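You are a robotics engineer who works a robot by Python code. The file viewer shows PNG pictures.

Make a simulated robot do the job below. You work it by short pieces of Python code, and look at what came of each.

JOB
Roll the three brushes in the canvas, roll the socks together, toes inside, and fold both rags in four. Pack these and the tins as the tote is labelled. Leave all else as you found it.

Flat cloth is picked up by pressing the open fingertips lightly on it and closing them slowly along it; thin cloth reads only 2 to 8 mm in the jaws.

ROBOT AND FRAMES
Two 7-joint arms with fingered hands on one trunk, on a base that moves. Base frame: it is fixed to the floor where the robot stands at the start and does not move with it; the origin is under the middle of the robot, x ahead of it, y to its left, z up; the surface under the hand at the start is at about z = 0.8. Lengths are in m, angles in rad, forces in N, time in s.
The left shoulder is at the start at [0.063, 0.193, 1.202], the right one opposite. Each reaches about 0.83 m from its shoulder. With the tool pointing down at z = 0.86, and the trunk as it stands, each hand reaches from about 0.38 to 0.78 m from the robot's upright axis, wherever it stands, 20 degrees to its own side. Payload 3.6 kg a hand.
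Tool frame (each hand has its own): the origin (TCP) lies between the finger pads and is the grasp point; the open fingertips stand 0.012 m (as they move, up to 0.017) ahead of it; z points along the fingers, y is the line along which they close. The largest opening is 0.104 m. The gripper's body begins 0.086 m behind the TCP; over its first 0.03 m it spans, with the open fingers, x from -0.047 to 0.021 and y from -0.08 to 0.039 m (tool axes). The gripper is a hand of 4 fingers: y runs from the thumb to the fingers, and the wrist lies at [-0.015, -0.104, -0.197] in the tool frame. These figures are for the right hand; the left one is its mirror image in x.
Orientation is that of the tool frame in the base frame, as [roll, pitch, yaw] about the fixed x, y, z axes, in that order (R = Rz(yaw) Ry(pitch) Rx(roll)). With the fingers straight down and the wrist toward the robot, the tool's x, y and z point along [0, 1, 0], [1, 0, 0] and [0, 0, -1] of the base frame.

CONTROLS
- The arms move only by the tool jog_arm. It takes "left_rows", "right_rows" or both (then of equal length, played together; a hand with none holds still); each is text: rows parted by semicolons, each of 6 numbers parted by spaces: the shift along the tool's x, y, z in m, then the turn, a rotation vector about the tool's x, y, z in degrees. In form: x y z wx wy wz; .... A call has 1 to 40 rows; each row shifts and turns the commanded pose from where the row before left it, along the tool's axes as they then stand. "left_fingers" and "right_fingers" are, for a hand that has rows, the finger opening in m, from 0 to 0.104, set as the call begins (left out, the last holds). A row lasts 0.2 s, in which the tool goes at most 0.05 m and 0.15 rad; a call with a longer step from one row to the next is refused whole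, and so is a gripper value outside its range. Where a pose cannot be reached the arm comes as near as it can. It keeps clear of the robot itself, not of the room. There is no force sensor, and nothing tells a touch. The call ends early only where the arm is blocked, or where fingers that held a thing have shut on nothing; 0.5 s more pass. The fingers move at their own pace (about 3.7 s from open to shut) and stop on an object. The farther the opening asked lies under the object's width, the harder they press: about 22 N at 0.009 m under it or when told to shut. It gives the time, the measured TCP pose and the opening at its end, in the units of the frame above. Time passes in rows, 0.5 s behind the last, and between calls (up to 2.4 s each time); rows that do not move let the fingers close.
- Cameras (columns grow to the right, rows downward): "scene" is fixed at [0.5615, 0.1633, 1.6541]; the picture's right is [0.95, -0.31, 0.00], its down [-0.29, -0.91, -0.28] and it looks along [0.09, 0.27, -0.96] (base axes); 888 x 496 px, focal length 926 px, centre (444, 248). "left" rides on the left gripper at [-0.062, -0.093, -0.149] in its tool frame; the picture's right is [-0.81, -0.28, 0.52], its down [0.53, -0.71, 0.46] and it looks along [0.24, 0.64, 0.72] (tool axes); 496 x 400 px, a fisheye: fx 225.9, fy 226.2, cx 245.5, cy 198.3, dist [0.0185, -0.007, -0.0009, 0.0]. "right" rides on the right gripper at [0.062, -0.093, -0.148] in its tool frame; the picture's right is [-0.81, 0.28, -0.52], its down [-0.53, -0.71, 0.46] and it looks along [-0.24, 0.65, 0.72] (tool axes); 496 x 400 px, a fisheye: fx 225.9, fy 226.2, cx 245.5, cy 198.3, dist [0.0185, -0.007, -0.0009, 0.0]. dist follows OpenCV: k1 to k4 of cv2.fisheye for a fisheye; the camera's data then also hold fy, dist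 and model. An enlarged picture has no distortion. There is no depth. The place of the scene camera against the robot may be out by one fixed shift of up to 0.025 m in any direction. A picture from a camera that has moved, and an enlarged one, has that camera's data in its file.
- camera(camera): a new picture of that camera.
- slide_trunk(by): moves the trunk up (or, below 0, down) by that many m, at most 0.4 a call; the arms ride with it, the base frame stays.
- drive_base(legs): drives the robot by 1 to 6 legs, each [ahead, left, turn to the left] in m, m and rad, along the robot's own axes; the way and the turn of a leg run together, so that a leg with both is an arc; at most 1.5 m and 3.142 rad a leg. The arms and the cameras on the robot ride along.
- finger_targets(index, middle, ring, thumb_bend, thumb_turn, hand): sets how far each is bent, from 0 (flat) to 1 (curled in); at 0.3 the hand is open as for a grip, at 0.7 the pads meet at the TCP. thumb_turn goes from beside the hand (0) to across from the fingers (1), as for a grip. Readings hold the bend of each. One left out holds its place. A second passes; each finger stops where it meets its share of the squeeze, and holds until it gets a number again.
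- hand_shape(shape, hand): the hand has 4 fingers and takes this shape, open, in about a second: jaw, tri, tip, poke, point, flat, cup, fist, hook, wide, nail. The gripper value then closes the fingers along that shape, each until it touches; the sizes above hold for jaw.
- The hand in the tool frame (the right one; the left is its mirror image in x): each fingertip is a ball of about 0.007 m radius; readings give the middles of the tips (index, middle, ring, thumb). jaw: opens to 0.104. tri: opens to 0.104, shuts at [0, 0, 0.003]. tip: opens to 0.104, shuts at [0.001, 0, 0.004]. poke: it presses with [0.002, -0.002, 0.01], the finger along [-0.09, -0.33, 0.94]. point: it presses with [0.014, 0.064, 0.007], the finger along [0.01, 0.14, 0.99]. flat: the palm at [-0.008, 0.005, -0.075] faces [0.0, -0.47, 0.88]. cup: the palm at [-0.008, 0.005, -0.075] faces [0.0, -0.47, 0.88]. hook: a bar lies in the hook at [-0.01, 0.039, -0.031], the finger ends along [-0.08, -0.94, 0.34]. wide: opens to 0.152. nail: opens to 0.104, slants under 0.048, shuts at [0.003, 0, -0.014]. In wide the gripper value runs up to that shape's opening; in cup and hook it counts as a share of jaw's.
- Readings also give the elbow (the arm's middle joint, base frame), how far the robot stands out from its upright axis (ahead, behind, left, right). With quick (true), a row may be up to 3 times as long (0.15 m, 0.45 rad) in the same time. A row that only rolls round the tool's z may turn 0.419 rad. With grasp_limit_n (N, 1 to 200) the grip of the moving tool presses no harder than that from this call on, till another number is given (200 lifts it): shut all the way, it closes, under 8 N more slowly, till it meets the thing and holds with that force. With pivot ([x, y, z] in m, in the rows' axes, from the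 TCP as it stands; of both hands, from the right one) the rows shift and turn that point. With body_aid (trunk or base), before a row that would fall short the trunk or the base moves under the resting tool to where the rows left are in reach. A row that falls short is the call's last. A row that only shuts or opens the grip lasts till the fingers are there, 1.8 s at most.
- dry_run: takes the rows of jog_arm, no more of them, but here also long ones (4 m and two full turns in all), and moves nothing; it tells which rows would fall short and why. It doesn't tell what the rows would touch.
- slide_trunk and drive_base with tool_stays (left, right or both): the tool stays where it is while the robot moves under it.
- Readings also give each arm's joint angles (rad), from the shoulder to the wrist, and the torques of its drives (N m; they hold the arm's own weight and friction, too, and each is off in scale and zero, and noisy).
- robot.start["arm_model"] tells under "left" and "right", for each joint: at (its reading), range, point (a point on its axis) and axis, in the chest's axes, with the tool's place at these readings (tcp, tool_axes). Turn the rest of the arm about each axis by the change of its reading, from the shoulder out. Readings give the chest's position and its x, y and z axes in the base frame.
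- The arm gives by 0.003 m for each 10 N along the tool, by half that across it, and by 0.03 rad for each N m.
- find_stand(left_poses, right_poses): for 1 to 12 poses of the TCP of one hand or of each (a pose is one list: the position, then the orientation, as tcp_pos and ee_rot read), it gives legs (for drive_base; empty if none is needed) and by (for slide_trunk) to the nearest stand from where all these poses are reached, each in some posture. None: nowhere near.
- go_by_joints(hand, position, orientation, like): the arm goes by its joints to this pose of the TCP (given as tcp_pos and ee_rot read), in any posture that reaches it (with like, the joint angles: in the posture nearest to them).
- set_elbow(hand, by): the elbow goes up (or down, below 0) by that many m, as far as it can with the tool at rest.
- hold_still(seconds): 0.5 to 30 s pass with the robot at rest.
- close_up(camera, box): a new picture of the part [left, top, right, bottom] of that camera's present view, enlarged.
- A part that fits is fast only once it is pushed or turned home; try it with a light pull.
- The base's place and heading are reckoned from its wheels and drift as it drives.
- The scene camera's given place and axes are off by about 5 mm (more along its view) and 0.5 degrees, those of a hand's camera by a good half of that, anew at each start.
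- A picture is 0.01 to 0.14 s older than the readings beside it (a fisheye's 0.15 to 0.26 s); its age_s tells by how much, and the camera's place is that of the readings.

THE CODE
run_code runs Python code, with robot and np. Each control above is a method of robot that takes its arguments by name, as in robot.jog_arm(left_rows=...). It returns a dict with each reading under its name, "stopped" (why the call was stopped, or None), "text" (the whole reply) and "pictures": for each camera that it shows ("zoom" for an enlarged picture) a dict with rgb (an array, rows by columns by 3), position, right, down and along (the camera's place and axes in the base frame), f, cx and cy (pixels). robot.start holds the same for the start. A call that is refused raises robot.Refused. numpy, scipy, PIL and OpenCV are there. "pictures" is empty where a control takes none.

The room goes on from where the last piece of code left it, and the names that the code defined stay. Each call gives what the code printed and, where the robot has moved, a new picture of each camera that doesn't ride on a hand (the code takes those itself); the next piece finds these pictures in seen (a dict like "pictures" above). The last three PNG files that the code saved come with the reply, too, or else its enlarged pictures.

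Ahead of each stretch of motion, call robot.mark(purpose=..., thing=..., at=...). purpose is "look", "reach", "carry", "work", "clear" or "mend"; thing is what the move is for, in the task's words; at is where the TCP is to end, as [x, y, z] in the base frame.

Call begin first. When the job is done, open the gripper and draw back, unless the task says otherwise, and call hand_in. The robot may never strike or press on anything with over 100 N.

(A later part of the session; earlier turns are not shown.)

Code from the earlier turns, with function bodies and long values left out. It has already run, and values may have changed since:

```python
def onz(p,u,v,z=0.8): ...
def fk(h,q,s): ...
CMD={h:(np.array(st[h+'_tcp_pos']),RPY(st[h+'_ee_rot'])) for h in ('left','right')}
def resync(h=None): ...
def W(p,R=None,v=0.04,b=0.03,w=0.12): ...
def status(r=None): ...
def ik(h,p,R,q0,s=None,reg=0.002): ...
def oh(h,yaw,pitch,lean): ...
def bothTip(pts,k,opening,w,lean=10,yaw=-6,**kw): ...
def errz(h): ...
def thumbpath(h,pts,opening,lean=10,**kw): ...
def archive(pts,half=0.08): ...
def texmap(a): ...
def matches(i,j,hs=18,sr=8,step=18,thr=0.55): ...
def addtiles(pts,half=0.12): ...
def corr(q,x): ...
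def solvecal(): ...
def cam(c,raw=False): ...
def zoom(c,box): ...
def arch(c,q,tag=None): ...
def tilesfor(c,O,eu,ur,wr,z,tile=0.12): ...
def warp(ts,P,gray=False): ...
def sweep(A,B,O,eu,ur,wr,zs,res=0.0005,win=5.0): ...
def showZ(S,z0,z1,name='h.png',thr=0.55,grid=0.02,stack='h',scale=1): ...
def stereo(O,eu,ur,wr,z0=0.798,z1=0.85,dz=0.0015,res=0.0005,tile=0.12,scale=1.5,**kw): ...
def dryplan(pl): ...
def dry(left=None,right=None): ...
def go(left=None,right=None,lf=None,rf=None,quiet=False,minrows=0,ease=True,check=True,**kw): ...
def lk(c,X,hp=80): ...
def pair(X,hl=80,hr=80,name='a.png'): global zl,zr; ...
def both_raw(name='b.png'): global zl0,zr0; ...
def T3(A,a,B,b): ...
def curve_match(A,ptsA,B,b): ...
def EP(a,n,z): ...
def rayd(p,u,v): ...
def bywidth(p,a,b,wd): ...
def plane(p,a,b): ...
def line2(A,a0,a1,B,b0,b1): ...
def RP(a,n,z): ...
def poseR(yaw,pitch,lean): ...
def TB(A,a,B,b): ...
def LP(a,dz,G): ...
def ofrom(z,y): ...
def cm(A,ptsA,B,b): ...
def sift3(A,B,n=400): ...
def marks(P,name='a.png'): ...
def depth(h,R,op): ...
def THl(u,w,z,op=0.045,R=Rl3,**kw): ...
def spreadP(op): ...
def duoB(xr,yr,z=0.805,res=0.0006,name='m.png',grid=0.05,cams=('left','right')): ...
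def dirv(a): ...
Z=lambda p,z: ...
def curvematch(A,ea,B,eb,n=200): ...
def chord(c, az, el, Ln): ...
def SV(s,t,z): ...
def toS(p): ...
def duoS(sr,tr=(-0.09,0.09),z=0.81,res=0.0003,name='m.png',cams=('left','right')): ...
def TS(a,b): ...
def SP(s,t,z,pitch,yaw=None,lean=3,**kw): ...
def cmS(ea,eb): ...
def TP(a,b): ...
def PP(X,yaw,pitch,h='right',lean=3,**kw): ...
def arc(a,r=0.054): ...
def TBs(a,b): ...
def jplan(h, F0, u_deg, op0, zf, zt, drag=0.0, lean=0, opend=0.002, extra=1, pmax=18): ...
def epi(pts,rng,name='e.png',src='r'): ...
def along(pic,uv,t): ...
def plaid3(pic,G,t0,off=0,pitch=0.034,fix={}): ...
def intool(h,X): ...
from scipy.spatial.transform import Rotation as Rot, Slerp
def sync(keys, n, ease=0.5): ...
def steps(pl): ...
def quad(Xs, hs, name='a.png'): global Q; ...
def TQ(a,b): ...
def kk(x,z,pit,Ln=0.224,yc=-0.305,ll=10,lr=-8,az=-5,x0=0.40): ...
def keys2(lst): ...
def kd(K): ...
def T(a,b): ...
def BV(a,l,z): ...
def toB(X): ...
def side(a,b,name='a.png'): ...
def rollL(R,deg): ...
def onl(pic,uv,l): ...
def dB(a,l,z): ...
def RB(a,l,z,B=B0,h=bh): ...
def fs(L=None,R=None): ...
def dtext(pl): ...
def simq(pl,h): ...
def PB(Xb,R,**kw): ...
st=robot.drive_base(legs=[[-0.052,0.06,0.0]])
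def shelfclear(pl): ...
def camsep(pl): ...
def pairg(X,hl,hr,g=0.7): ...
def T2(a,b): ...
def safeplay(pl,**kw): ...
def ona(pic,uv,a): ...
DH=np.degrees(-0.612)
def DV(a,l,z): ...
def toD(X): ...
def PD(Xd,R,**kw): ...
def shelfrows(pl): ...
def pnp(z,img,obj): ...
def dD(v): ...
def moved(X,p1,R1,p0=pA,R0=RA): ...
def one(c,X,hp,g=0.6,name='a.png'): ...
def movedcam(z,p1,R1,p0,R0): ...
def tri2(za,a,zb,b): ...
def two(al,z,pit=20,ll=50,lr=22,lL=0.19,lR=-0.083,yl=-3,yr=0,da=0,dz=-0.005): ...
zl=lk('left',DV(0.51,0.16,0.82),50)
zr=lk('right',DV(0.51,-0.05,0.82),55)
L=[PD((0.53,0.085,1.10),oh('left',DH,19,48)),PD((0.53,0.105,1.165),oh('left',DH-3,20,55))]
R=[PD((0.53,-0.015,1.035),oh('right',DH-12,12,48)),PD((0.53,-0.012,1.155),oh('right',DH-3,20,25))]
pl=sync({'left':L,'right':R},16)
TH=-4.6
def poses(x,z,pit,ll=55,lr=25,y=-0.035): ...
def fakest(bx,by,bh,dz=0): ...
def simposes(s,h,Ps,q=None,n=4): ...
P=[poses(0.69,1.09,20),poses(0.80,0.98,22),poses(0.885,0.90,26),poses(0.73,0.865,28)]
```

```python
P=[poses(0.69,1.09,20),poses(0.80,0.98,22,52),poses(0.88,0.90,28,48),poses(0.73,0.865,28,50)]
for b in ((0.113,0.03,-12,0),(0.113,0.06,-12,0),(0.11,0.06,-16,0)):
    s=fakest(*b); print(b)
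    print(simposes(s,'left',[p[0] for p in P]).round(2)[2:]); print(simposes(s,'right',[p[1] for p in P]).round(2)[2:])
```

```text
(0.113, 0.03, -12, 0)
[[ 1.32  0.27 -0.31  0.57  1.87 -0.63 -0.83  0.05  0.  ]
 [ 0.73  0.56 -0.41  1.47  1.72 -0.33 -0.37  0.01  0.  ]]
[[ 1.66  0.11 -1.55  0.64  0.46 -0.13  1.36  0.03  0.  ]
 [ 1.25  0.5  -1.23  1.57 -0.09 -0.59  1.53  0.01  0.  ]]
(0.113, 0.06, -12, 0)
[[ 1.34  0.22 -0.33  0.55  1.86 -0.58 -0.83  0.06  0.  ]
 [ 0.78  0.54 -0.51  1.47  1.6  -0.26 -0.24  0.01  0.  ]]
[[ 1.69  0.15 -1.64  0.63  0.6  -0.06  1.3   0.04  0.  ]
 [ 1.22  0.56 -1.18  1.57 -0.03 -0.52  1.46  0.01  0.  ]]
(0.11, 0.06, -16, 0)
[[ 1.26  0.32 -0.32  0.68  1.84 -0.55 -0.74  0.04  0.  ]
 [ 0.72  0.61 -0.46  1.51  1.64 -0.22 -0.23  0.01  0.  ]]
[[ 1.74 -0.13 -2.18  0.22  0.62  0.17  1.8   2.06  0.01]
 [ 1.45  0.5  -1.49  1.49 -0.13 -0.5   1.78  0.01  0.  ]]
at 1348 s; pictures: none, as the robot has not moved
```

```python
def legto(x,y,hdeg):
    b=st['robot x, y, heading']; th=np.radians(hdeg)-b[2]
    d=Rot.from_euler('z',-b[2]).apply([x-b[0],y-b[1],0])[:2]
    V=np.eye(2) if abs(th)<1e-6 else np.array([[np.sin(th),-(1-np.cos(th))],[1-np.cos(th),np.sin(th)]])/th
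    v=np.linalg.solve(V,d); return [float(v[0]),float(v[1]),float(th)]
lg=legto(0.110,0.03,-12); print(lg)
robot.mark(purpose='carry',thing='blue rag',at=[0.63,-0.09,1.16])
st=robot.drive_base(legs=[lg]); resync(); status()
both_raw()
```

```text
[-0.048621007388515915, 0.47374440254285527, 0.40256048976068043]
left: p=[0.6571 0.0284 1.1663] err=[0. 0. 0.]mm 0.0deg open=0.0 q=[ 1.2   1.01 -0.47  2.08  1.36 -0.74  0.92]
right: p=[ 0.6299 -0.0907  1.1577] err=[0. 0. 0.]mm 0.0deg open=0.0 q=[ 2.08  0.72 -1.34  2.19  0.79 -1.31  1.66]
t 1352.8 stopped None chest [0.1613, 0.026, 1.2094] base [0.1155, 0.0355, -0.222]
at 1353 s; pictures: scene, b.png
```

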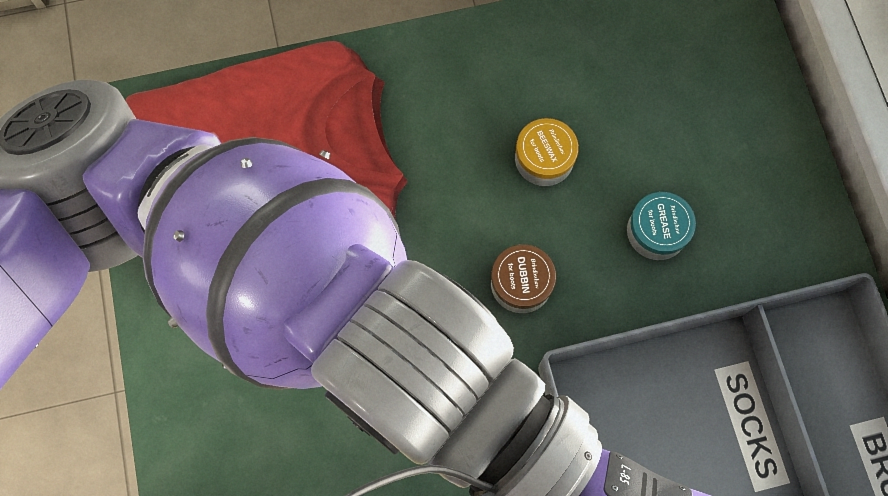

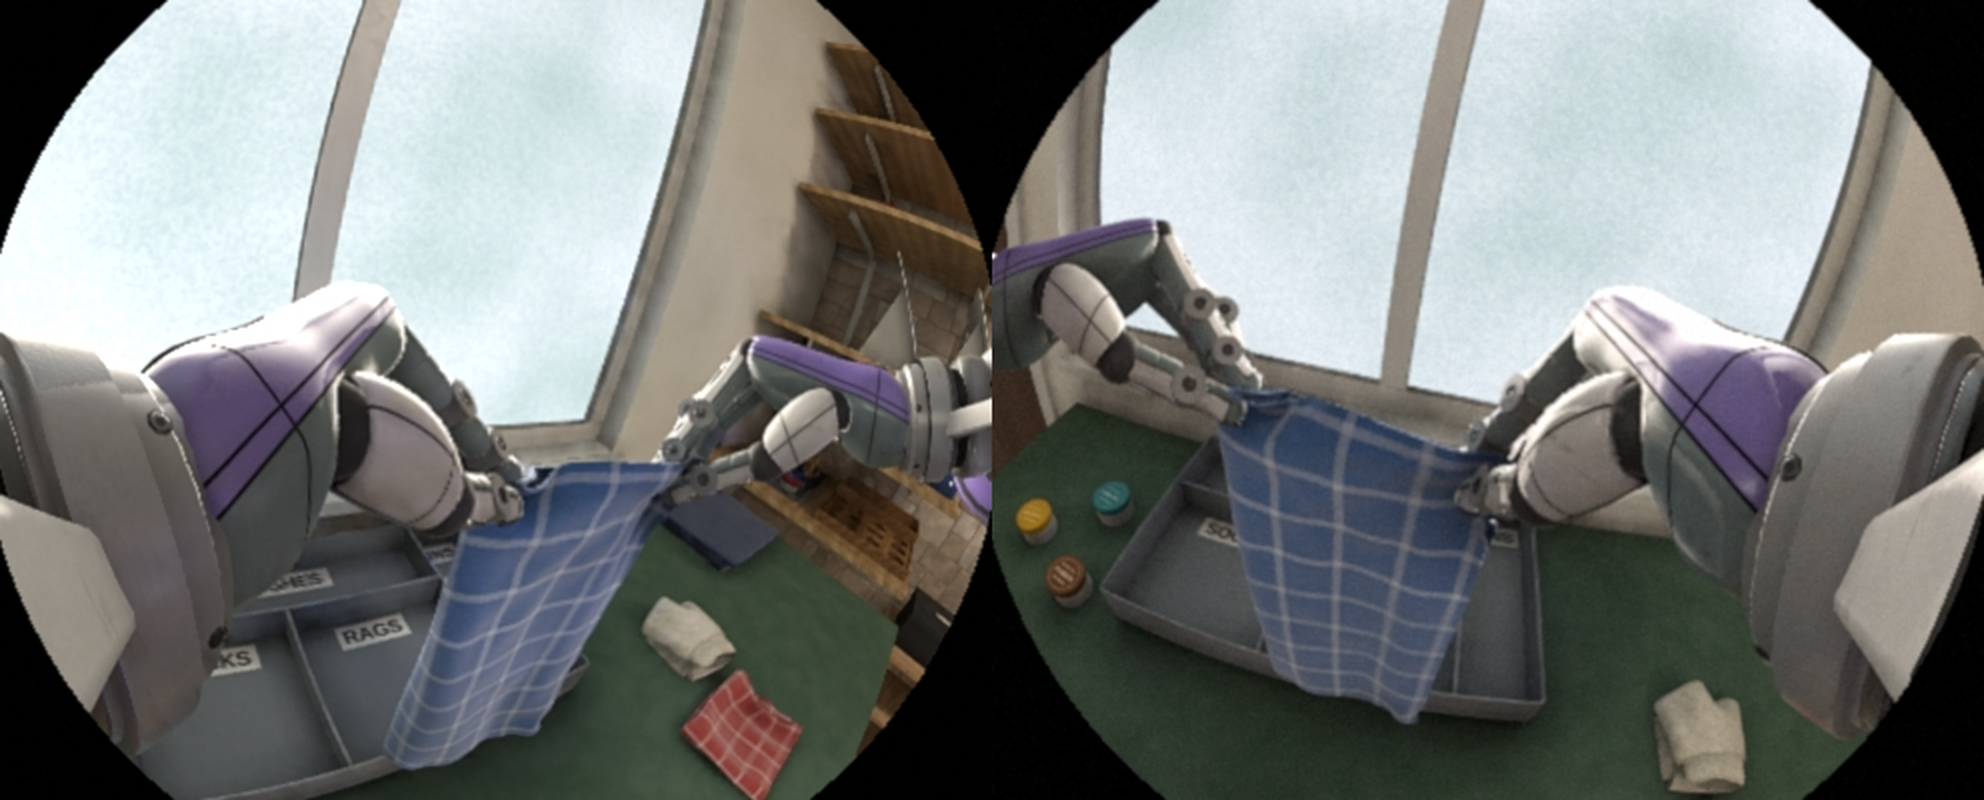

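```python
pairg(np.array([0.76,-0.02,0.84]),95,115,0.55)
```

```text
right pic starts at col 992 (992, 992, 3) (992, 992, 3)
at 1353 s; pictures: a.png
```

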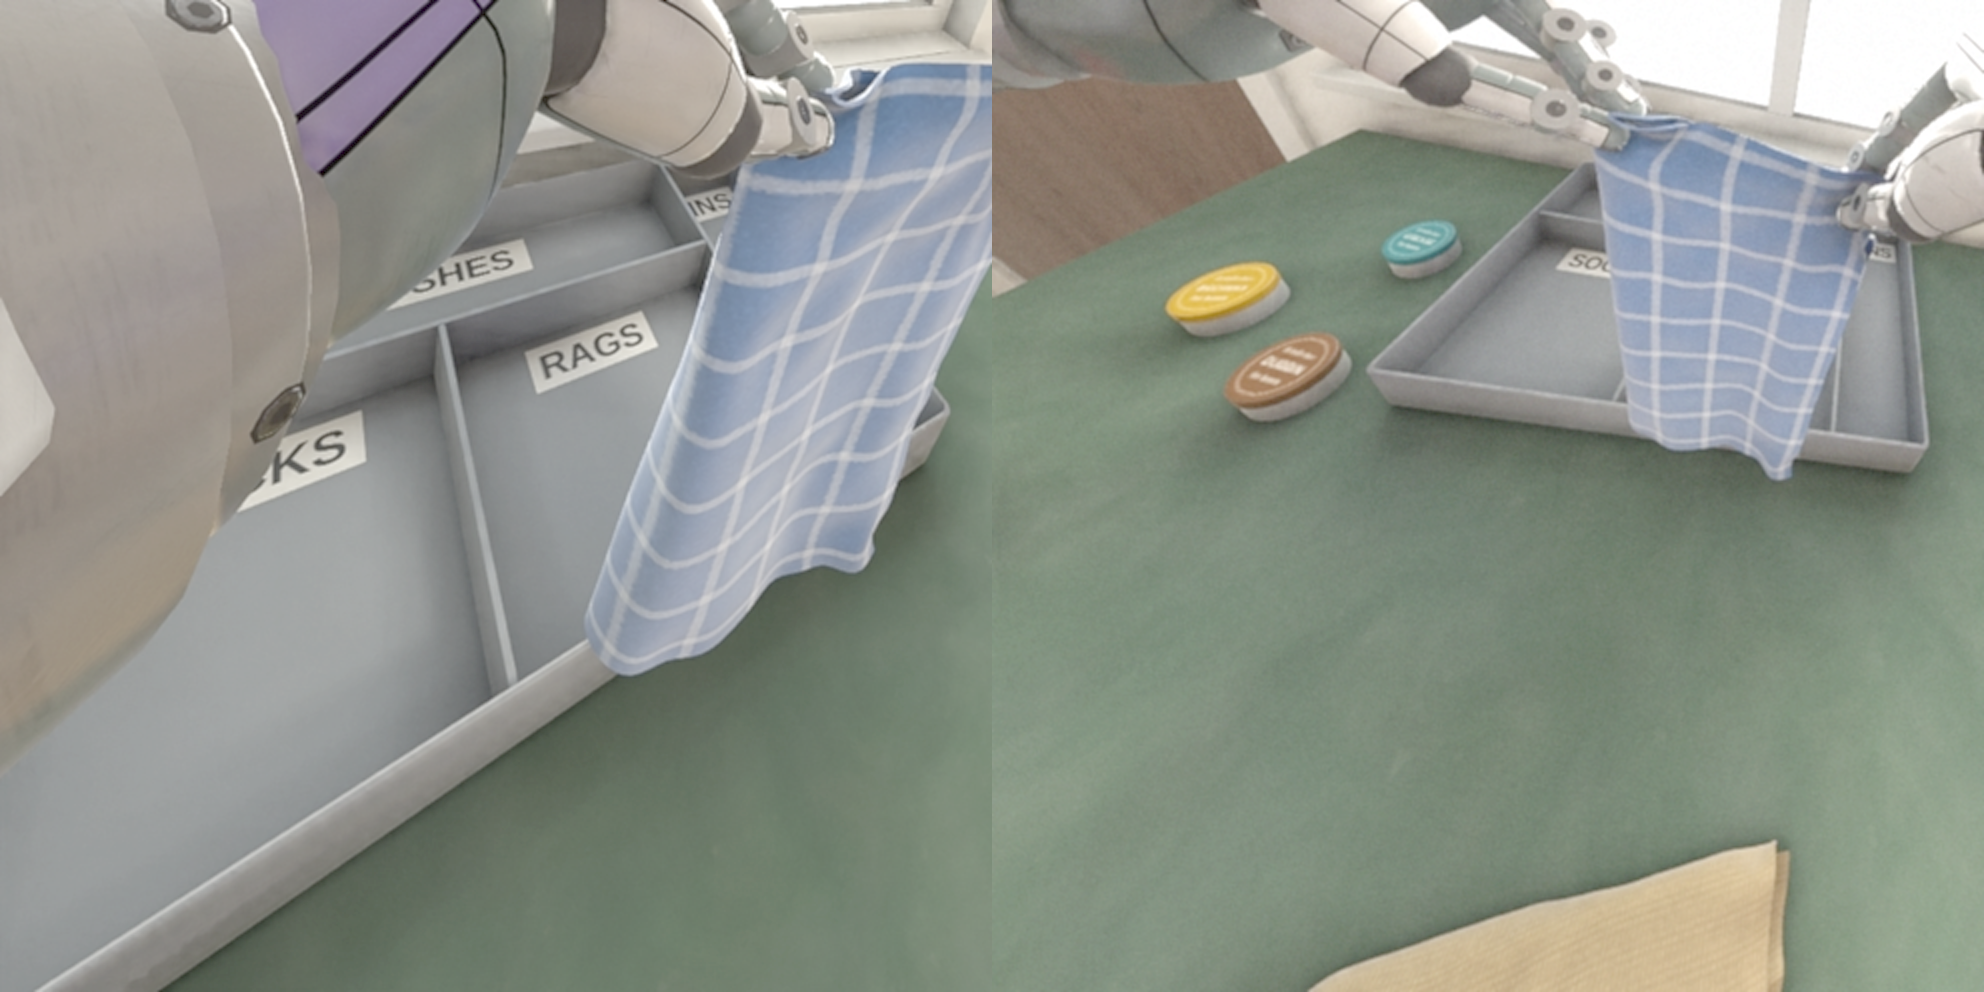

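```python
for nm,a,b in (('nearR corner',(949,408),(1928,443)),):
    X,e=TBs(a,b); print(nm,np.round(X,4),np.round(e,4))
def L_(u,v,z): return np.round(onz(zl,u/2,v/2,z),4)
def R_(u,v,z): return np.round(onz(zr,(u-992)/2,v/2,z),4)
for z in (0.853,0.845):
    print(z,'div near',L_(511,683,z),R_(1617,402,z),'div far',L_(443,325,z),'far right',L_(706,243,z),'tinsdiv near',R_(1835,430,z),'tinsdiv mid',R_(1838,370,z),'tinsdiv far',L_(663,165,z))
    print('  near wall',L_(40,990,z),L_(587,640,z),R_(1370,369,z),R_(1926,443,z),'left wall/brush div',R_(1538,212,z),'right wall',R_(1905,245,z))
print('floor',L_(435,372,0.805),L_(695,290,0.805),L_(490,697,0.805))
```

```text
nearR corner [ 0.6531 -0.2219  0.8509] [0.0012 0.0012]
0.853 div near [0.6766 0.0667 0.853 ] [0.675  0.0598 0.853 ] div far [0.861  0.0499 0.853 ] far right [ 0.8461 -0.1408  0.853 ] tinsdiv near [ 0.6608 -0.1335  0.853 ] tinsdiv mid [ 0.7138 -0.1362  0.853 ] tinsdiv far [ 0.9401 -0.1528  0.853 ]
  near wall [0.6862 0.2037 0.853 ] [0.6722 0.0342 0.853 ] [0.6906 0.259  0.853 ] [ 0.6535 -0.2196  0.853 ] left wall/brush div [0.8782 0.2396 0.853 ] right wall [ 0.8928 -0.2342  0.853 ]
0.845 div near [0.6791 0.0652 0.845 ] [0.6785 0.062  0.845 ] div far [0.8671 0.048  0.845 ] far right [ 0.8518 -0.1464  0.845 ] tinsdiv near [ 0.6641 -0.1349  0.845 ] tinsdiv mid [ 0.718  -0.1377  0.845 ] tinsdiv far [ 0.9476 -0.1586  0.845 ]
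  near wall [0.6888 0.2049 0.845 ] [0.6745 0.032  0.845 ] [0.6944 0.2649 0.845 ] [ 0.6565 -0.2226  0.845 ] left wall/brush div [0.8854 0.2452 0.845 ] right wall [ 0.9004 -0.2375  0.845 ]
floor [0.8647 0.0512 0.805 ] [ 0.8422 -0.1393  0.805 ] [0.6918 0.067  0.805 ]
at 1353 s; pictures: none, as the robot has not moved
```

```python
TO=np.array([0.762,-0.041]); TH=-4.4
def TV(a,l,z):
    c,s=np.cos(np.radians(TH)),np.sin(np.radians(TH)); return np.array([TO[0]+c*a-s*l,TO[1]+s*a+c*l,z])
def toT(X):
    c,s=np.cos(np.radians(TH)),np.sin(np.radians(TH)); d=np.array(X[:2])-TO
    return np.round([c*d[0]+s*d[1],-s*d[0]+c*d[1],X[2]],4)
def PT(Xt,R,**kw): return W(TV(*Xt)-R@np.array([0,0,0.0035]),R,**kw)
def twoT(a,z,pit=20,ll=55,lr=25,lL=0.060,lR=-0.057,dz=-0.01):
    return PT((a,lL,z),oh('left',TH-3,pit,ll)),PT((a,lR,z+dz),oh('right',TH-3,pit,lr))
print(toT(CMD['left'][0]),toT(CMD['right'][0]))
ks=[twoT(-0.078,1.16),twoT(-0.06,1.135),twoT(-0.068,1.11),twoT(-0.076,1.092),twoT(-0.045,1.062),twoT(0.0,1.015,22,53),twoT(0.05,0.967,25,50),twoT(0.10,0.925,28,48)]
pl=sync({'left':[k[0] for k in ks],'right':[k[1] for k in ks]},34,0.2)
print(dtext(pl),camsep(pl)); steps(pl); print(simq(pl,'left')[-1].round(2),simq(pl,'right')[-1].round(2))
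robot.mark(purpose='carry',thing='blue rag',at=list(map(float,ks[-1][1]['p'])))
safeplay(pl)
pairg(TV(0.0,0,0.83),100,100,0.55)
```

```text
[-0.1099  0.0611  1.1663] [-0.1279 -0.0597  1.1577]
['every row is in reach'] 0.19655458884085472
left max step 0.0172 max rot 0.03
right max step 0.0173 max rot 0.032
dist [0.122 0.122 0.122 0.122 0.122 0.122 0.122 0.122 0.122 0.122 0.122 0.122 0.122 0.122 0.122 0.122 0.122 0.122 0.122 0.122 0.122 0.122 0.122 0.122 0.122 0.122
 0.122 0.122 0.121 0.121 0.121 0.121 0.121 0.121]
[ 1.21  0.42 -0.52  0.95  1.79 -0.45 -0.45  0.01  0.  ] [ 1.64  0.25 -1.47  0.91  0.38 -0.25  1.37  0.    0.  ]
left: p=[0.866  0.0134 0.9268] err=[ 0.4 -0.5 -0.3]mm 0.3deg open=0.0 q=[ 1.22  0.43 -0.54  0.95  1.79 -0.45 -0.44]
right: p=[ 0.8556 -0.1067  0.9173] err=[-0.1  0.1 -0.5]mm 0.2deg open=0.0 q=[ 1.63  0.24 -1.46  0.9   0.39 -0.24  1.35]
t 1360.1 stopped None chest [0.1612, 0.0258, 1.2096] base [0.1155, 0.0355, -0.222]
right pic starts at col 992 (992, 992, 3) (992, 992, 3)
at 1361 s; pictures: scene, a.png
```

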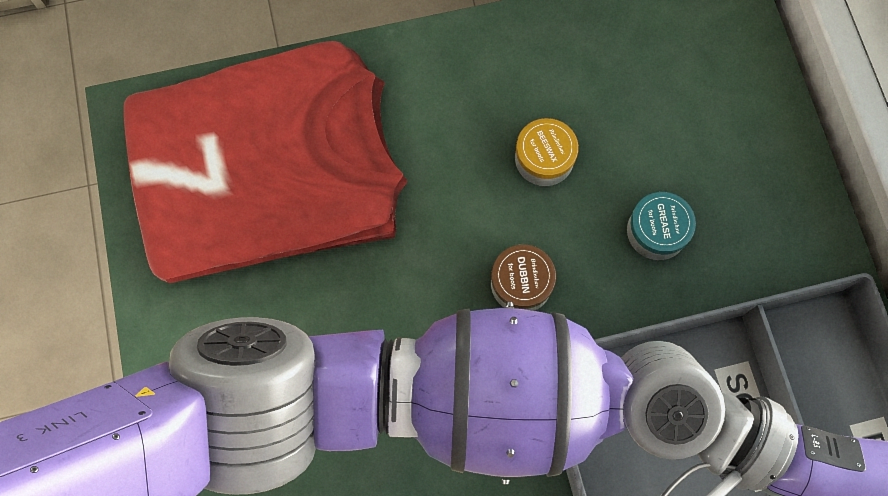

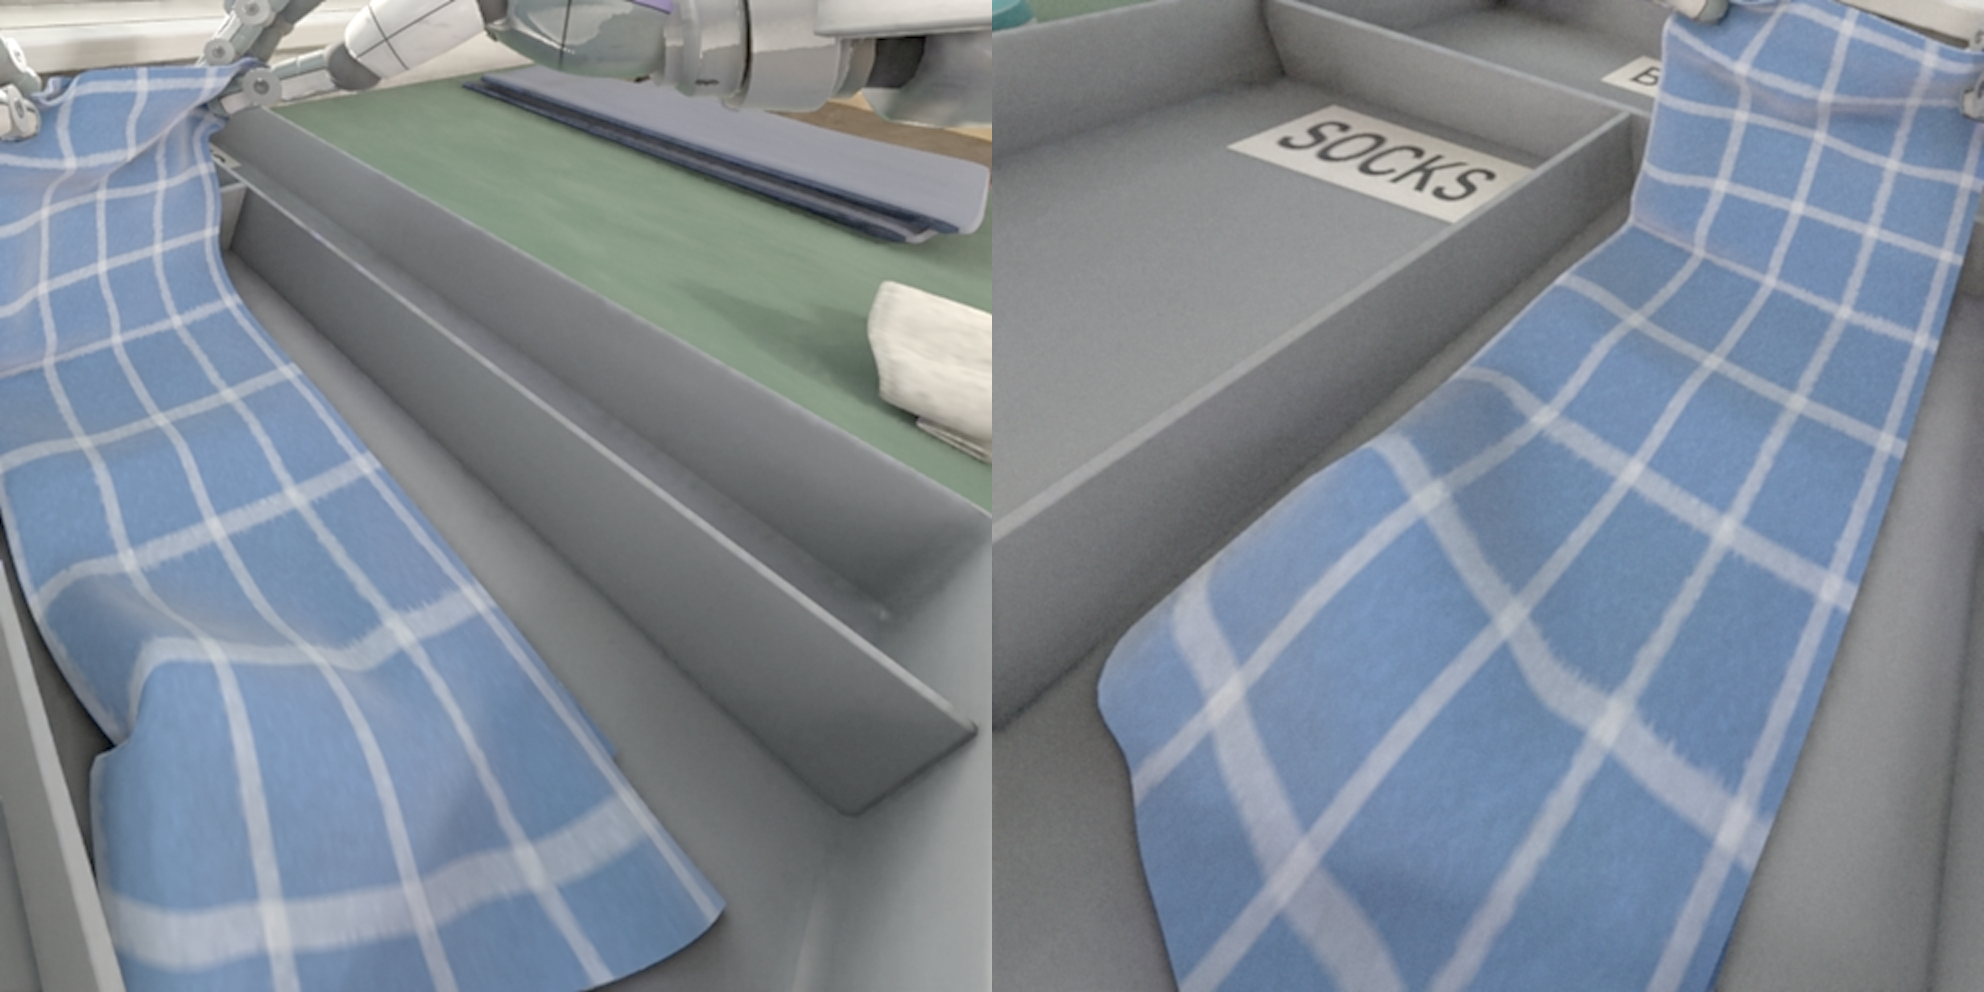

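```python
Lp={'r1s8':(525,872),'r1s7':(400,893),'r1s6':(268,920),'r2s9':(478,603),'r2s8':(400,633),'r2s7':(312,655),'r2s6':(217,652),'r3s9':(365,467),'r3s8':(293,497),'r3s7':(212,527),'r3s6':(122,562),'r4s9':(288,372),'r4s6':(85,440),'r5s9':(232,302),'r5s6':(50,360)}
Rp={'r1s7':(1285,878),'r1s6':(1225,700),'r2s9':(1738,825),'r2s8':(1612,722),'r2s7':(1512,622),'r2s6':(1430,497),'r3s9':(1830,592),'r3s8':(1725,532),'r3s7':(1632,472),'r3s6':(1545,415),'r4s9':(1885,445),'r4s6':(1633,320),'r5s9':(1918,342),'r5s6':(1697,255)}
for k in Rp:
    X,e=TBs(Lp[k],Rp[k]); print(k,toT(X),np.round(e[0],4))
print('corner',toT(L_(723,910,0.812)),'low corner',toT(L_(615,755,0.806)))
```

```text
r1s7 [-0.0561  0.0261  0.8109] 0.0015
r1s6 [-0.0456  0.0577  0.8163] 0.0005
r2s9 [-0.0396 -0.0499  0.8081] 0.0006
r2s8 [-0.034  -0.0158  0.8119] 0.0001
r2s7 [-0.0272  0.0159  0.8164] 0.0002
r2s6 [-0.0184  0.0472  0.8306] 0.0003
r3s9 [-0.0049 -0.0546  0.807 ] 0.0
r3s8 [-0.0003 -0.0197  0.8057] 0.0002
r3s7 [0.0051 0.015  0.8054] 0.0002
r3s6 [0.0098 0.0499 0.8068] 0.0001
r4s9 [ 0.0296 -0.0586  0.8077] 0.0002
r4s6 [0.0391 0.0454 0.8122] 0.0002
r5s9 [ 0.0629 -0.0604  0.8113] 0.0
r5s6 [0.0697 0.0431 0.8109] 0.0005
corner [-0.0843 -0.0391  0.812 ] low corner [-0.0681 -0.0516  0.806 ]
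at 1361 s; pictures: none, as the robot has not moved
```

```python
k=dict(lL=0.062,lR=-0.053)
ks=[twoT(0.098,0.906,27,48,**k),twoT(0.06,0.897,26,46,**k),twoT(0.02,0.888,25,43,**k),twoT(-0.015,0.878,24,40,**k),twoT(-0.043,0.869,23,38,**k)]
pl=sync({'left':[k[0] for k in ks],'right':[k[1] for k in ks]},18,0.3)
print(dtext(pl),camsep(pl)); print(simq(pl,'left')[-1].round(2),simq(pl,'right')[-1].round(2))
robot.mark(purpose='work',thing='blue rag',at=list(map(float,ks[-1][1]['p'])))
safeplay(pl)
pairg(TV(-0.01,0,0.83),80,80,0.55)
```

```text
['every row is in reach'] 0.1678393755826217
[ 0.69  0.55 -0.4   1.72  0.68 -0.51  0.57  0.    0.  ] [ 1.3   0.54 -1.29  1.6   0.07 -0.61  1.49  0.    0.  ]
left: p=[0.7232 0.0265 0.8717] err=[0.1 0.1 0.2]mm 0.1deg open=0.0 q=[ 0.72  0.6  -0.46  1.72  0.64 -0.48  0.66]
right: p=[ 0.7142 -0.0919  0.8623] err=[ 0.6 -0.   0.4]mm 0.2deg open=0.0 q=[ 1.31  0.55 -1.29  1.6   0.07 -0.61  1.5 ]
t 1367.6 stopped None chest [0.1615, 0.0258, 1.2089] base [0.1155, 0.0355, -0.222]
right pic starts at col 992 (992, 992, 3) (992, 992, 3)
at 1368 s; pictures: scene, a.png
```

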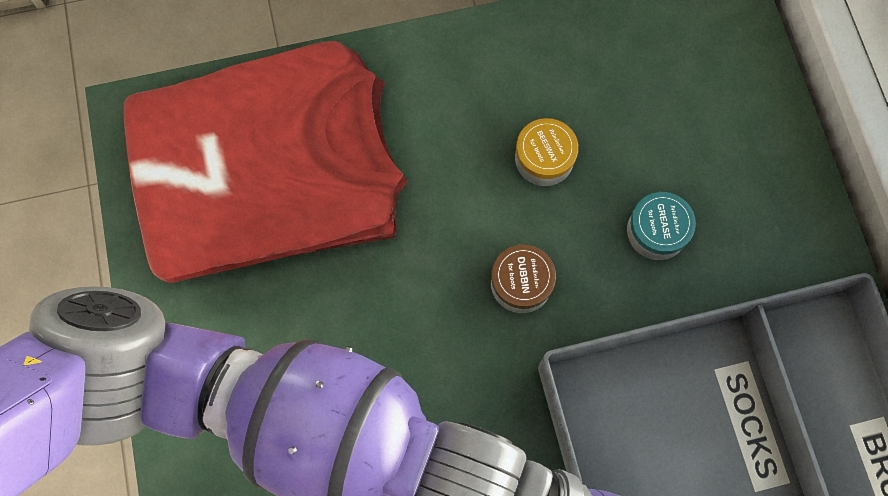

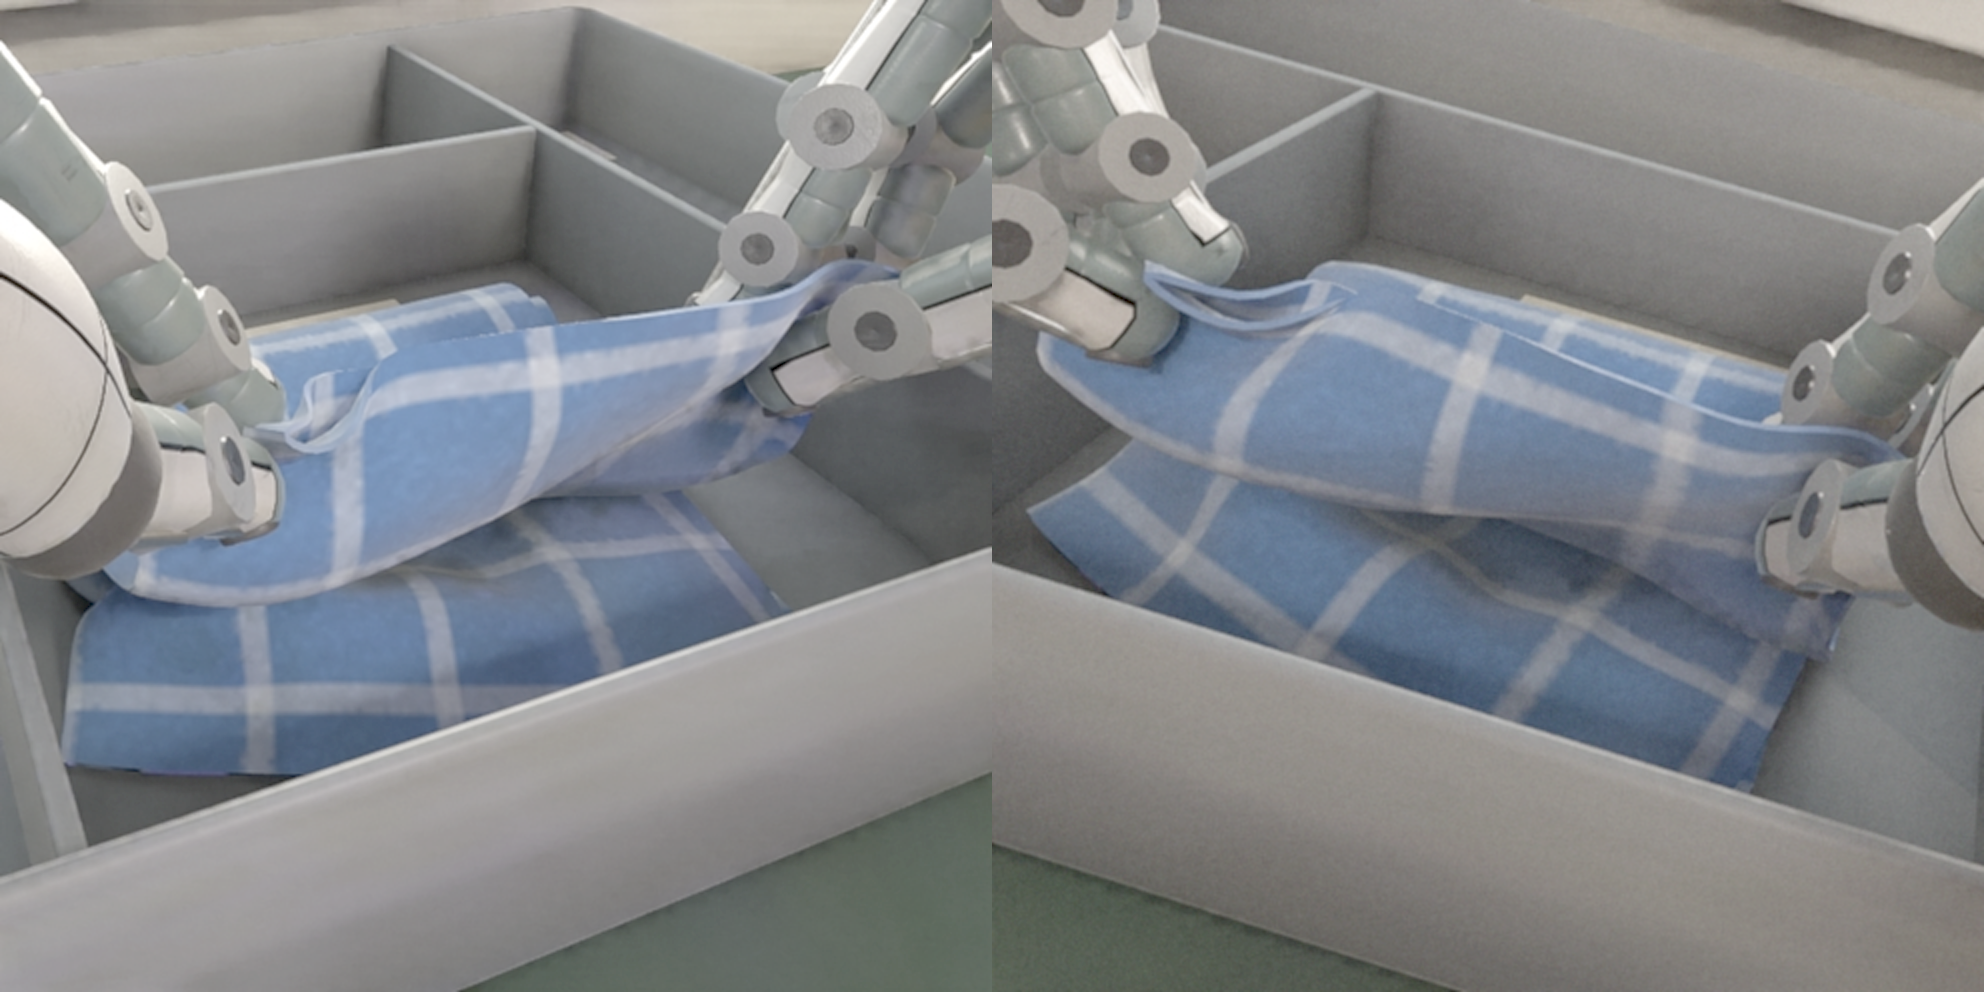

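```python
for nm,a,b in (('A',(368,322),(1557,330)),('B',(368,322),(1690,372)),('C',(480,297),(1690,372)),('r8s6',(343,580),(1228,462)),('r8s7',(520,495),(1437,505)),('top s7',(543,368),(1470,368)),('botL',(65,765),(1028,512)),('r1s6',(255,698),(1180,553)),('r2s9',(705,540),(1752,695))):
    X,e=TBs(a,b); print(nm,toT(X),np.round(e[0],4))
print(toT(L_(515,285,0.823)),toT(R_(1335,262,0.823)))
```

```text
A [0.0059 0.0085 0.8501] 0.0016
B [ 0.0472 -0.014   0.8227] 0.0016
C [ 0.0066 -0.0205  0.8493] 0.0021
r8s6 [-0.0525  0.0435  0.8418] 0.0006
r8s7 [-0.0506  0.0073  0.8458] 0.0008
top s7 [-0.0493  0.0049  0.8721] 0.0001
botL [-0.0414  0.0916  0.8056] 0.0004
r1s6 [-0.0462  0.0569  0.8124] 0.0
r2s9 [-0.0381 -0.051   0.8095] 0.0009
[ 0.0526 -0.0627  0.823 ] [0.0474 0.0803 0.823 ]
at 1368 s; pictures: none, as the robot has not moved
```

```python
k=dict(lL=0.058,lR=-0.059)
ks=[twoT(-0.03,0.95,22,45,**k),twoT(-0.03,1.06,20,52,**k),twoT(-0.07,1.155,20,55,**k),twoT(-0.135,1.155,20,55,**k),twoT(-0.15,1.115,20,55,**k)]
pl=sync({'left':[k[0] for k in ks],'right':[k[1] for k in ks]},22,0.3)
print(dtext(pl),camsep(pl))
robot.mark(purpose='mend',thing='blue rag',at=list(map(float,ks[-1][1]['p'])))
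ok=safeplay(pl,quiet=True)
ks=[twoT(-0.12,1.09,20,55,**k),twoT(-0.06,1.068,20,55,**k),twoT(0.0,1.04,22,53,**k),twoT(0.055,1.0,25,50,**k),twoT(0.10,0.955,28,48,**k)]
pl=sync({'left':[k[0] for k in ks],'right':[k[1] for k in ks]},22,0.3)
if ok: safeplay(pl)
pairg(TV(-0.02,0,0.84),115,115,0.55)
```

```text
['every row is in reach'] 0.1715073029021229
left: p=[0.8656 0.0122 0.9571] err=[0.2 0.3 0. ]mm 0.3deg open=0.0 q=[ 1.21  0.43 -0.48  1.05  1.57 -0.49 -0.23]
right: p=[ 0.8552 -0.1088  0.9479] err=[-0.3 -0.   0.1]mm 0.3deg open=0.0 q=[ 1.64  0.28 -1.36  0.99  0.53 -0.33  1.15]
t 1378.7 stopped None chest [0.1612, 0.0258, 1.2093] base [0.1155, 0.0355, -0.222]
right pic starts at col 992 (992, 992, 3) (992, 992, 3)
at 1379 s; pictures: scene, a.png
```

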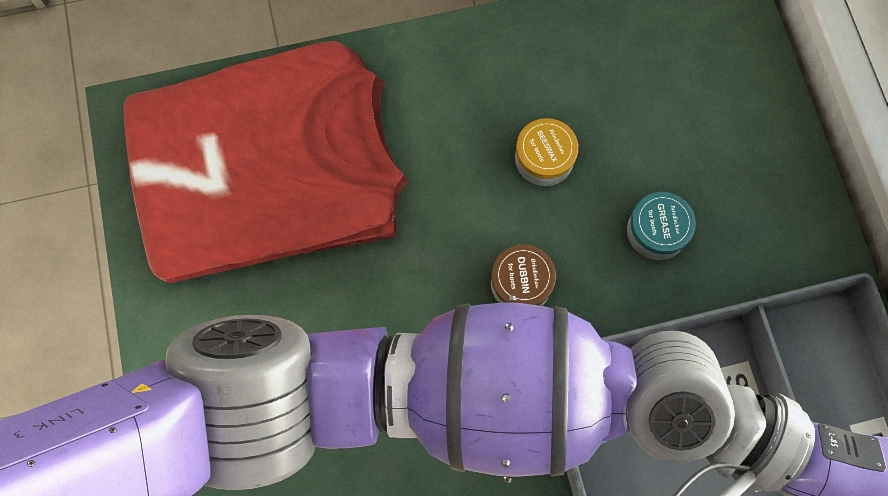

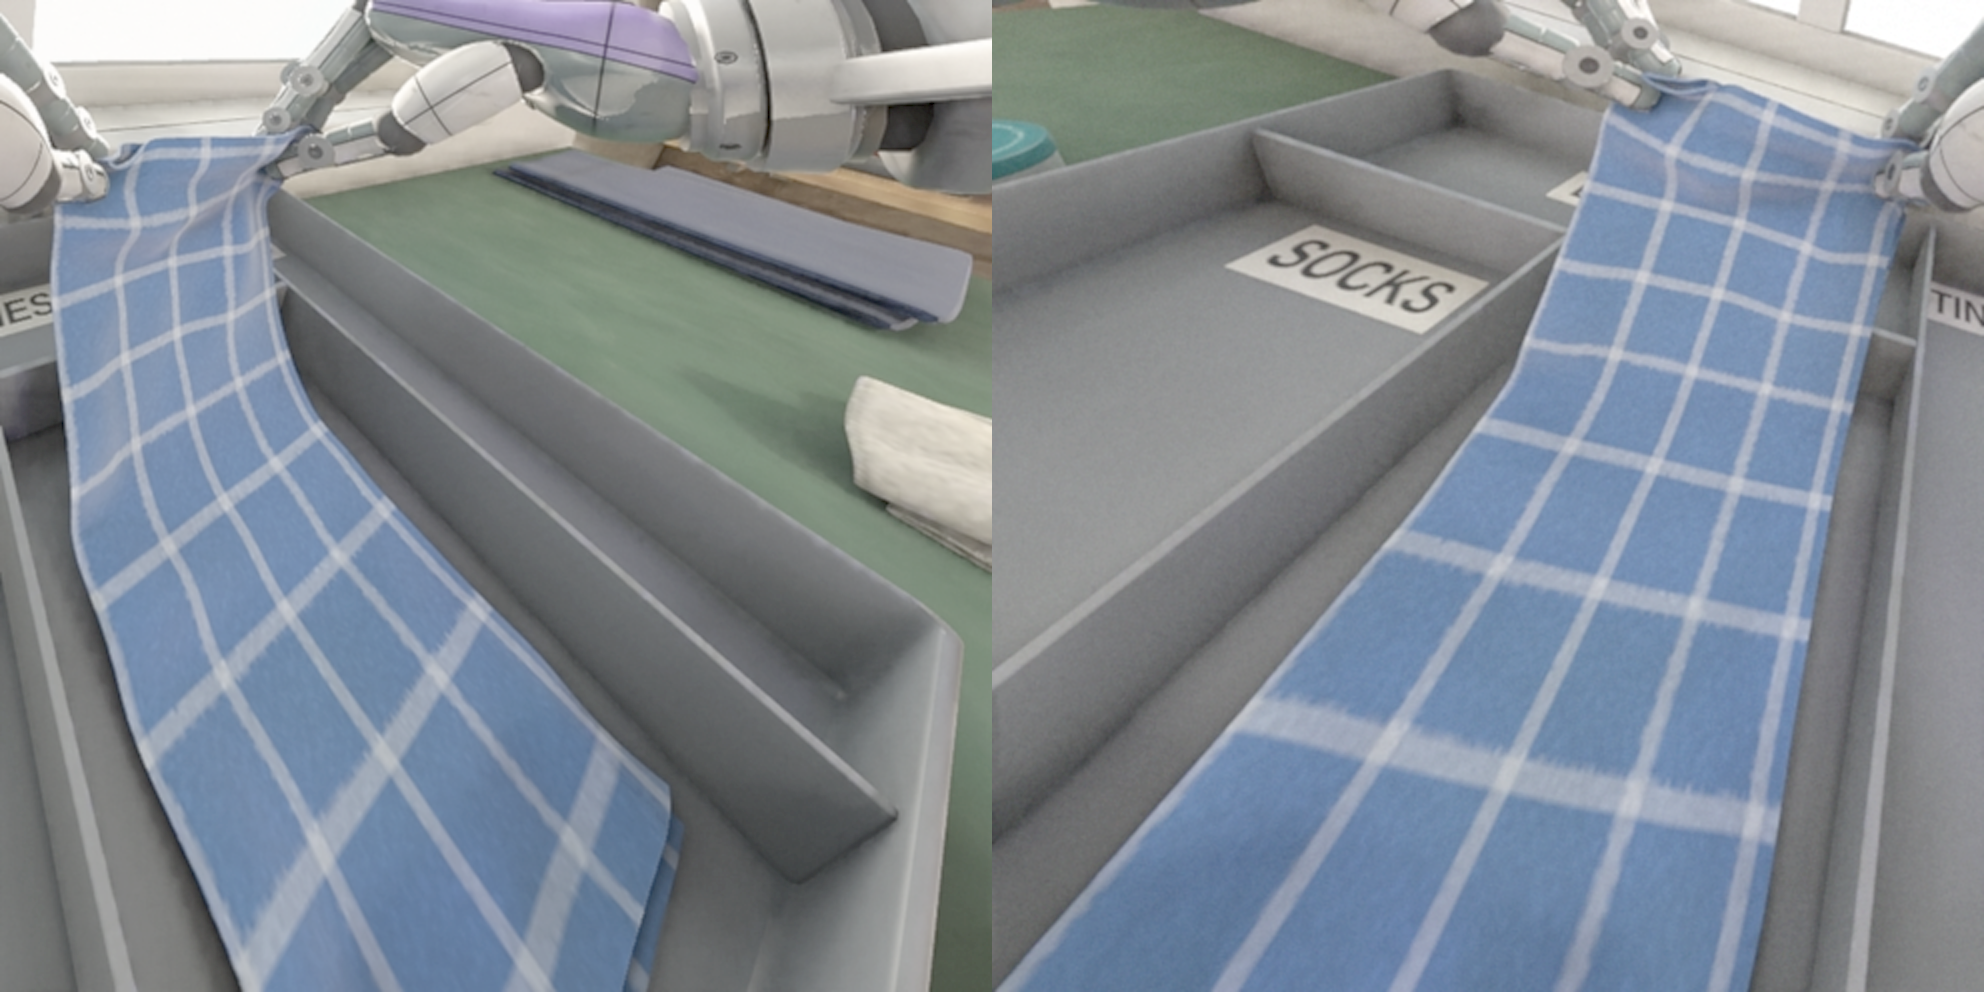

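```python
Lp={'r2s9':(478,608),'r2s8':(437,673),'r2s7':(385,757),'r2s6':(322,855),'r3s9':(385,505),'r3s6':(227,678),'r4s9':(318,428),'r4s6':(167,548),'r5s9':(282,357),'r5s6':(137,443)}
Rp={'r2s9':(1755,818),'r2s8':(1632,795),'r2s7':(1508,772),'r2s6':(1388,745),'r3s9':(1795,627),'r3s6':(1500,567),'r4s9':(1817,503),'r4s6':(1572,447),'r5s9':(1840,405),'r5s6':(1615,355)}
for k_ in Rp:
    X,e=TBs(Lp[k_],Rp[k_]); print(k_,toT(X),np.round(e[0],4))
print('corner',toT(L_(668,787,0.811)),'low corner',toT(L_(684,826,0.806)),'left edge',toT(L_(240,975,0.81)))
```

```text
r2s9 [-0.0296 -0.073   0.8088] 0.0002
r2s8 [-0.0325 -0.0378  0.8088] 0.0002
r2s7 [-0.0355 -0.0029  0.8073] 0.0003
r2s6 [-0.038   0.0307  0.8077] 0.0005
r3s9 [ 0.0056 -0.0715  0.8092] 0.0
r3s6 [-0.004   0.0344  0.8084] 0.0005
r4s9 [ 0.0391 -0.0682  0.813 ] 0.0004
r4s6 [0.0293 0.0371 0.815 ] 0.0003
r5s9 [ 0.0672 -0.0666  0.8321] 0.0002
r5s6 [0.0555 0.0386 0.8367] 0.0003
corner [-0.0747 -0.0812  0.811 ] low corner [-0.0797 -0.0798  0.806 ] left edge [-0.0404  0.0641  0.81  ]
at 1379 s; pictures: none, as the robot has not moved
```

```python
k=dict(lL=0.056,lR=-0.061)
ks=[twoT(0.112,0.925,28,48,**k),twoT(0.106,0.897,28,47,**k),twoT(0.065,0.889,26,45,**k),twoT(0.022,0.882,25,43,**k),twoT(-0.013,0.874,24,40,**k),twoT(-0.04,0.867,23,38,**k)]
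pl=sync({'left':[k[0] for k in ks],'right':[k[1] for k in ks]},22,0.3)
print(dtext(pl),camsep(pl))
robot.mark(purpose='work',thing='blue rag',at=list(map(float,ks[-1][1]['p'])))
safeplay(pl)
pairg(TV(-0.01,0,0.83),80,80,0.55)
```

```text
['every row is in reach'] 0.16983760727714087
left: p=[0.7263 0.0204 0.8693] err=[ 0.7  0.2 -0.2]mm 0.2deg open=0.0 q=[ 0.7   0.5  -0.37  1.69  0.7  -0.52  0.5 ]
right: p=[ 0.7165 -0.0998  0.8604] err=[0.5 0.3 0.5]mm 0.3deg open=0.0 q=[ 1.21  0.52 -1.14  1.58  0.14 -0.6   1.31]
t 1387.1 stopped None chest [0.1612, 0.0261, 1.2101] base [0.1155, 0.0355, -0.222]
right pic starts at col 992 (992, 992, 3) (992, 992, 3)
at 1388 s; pictures: scene, a.png
```

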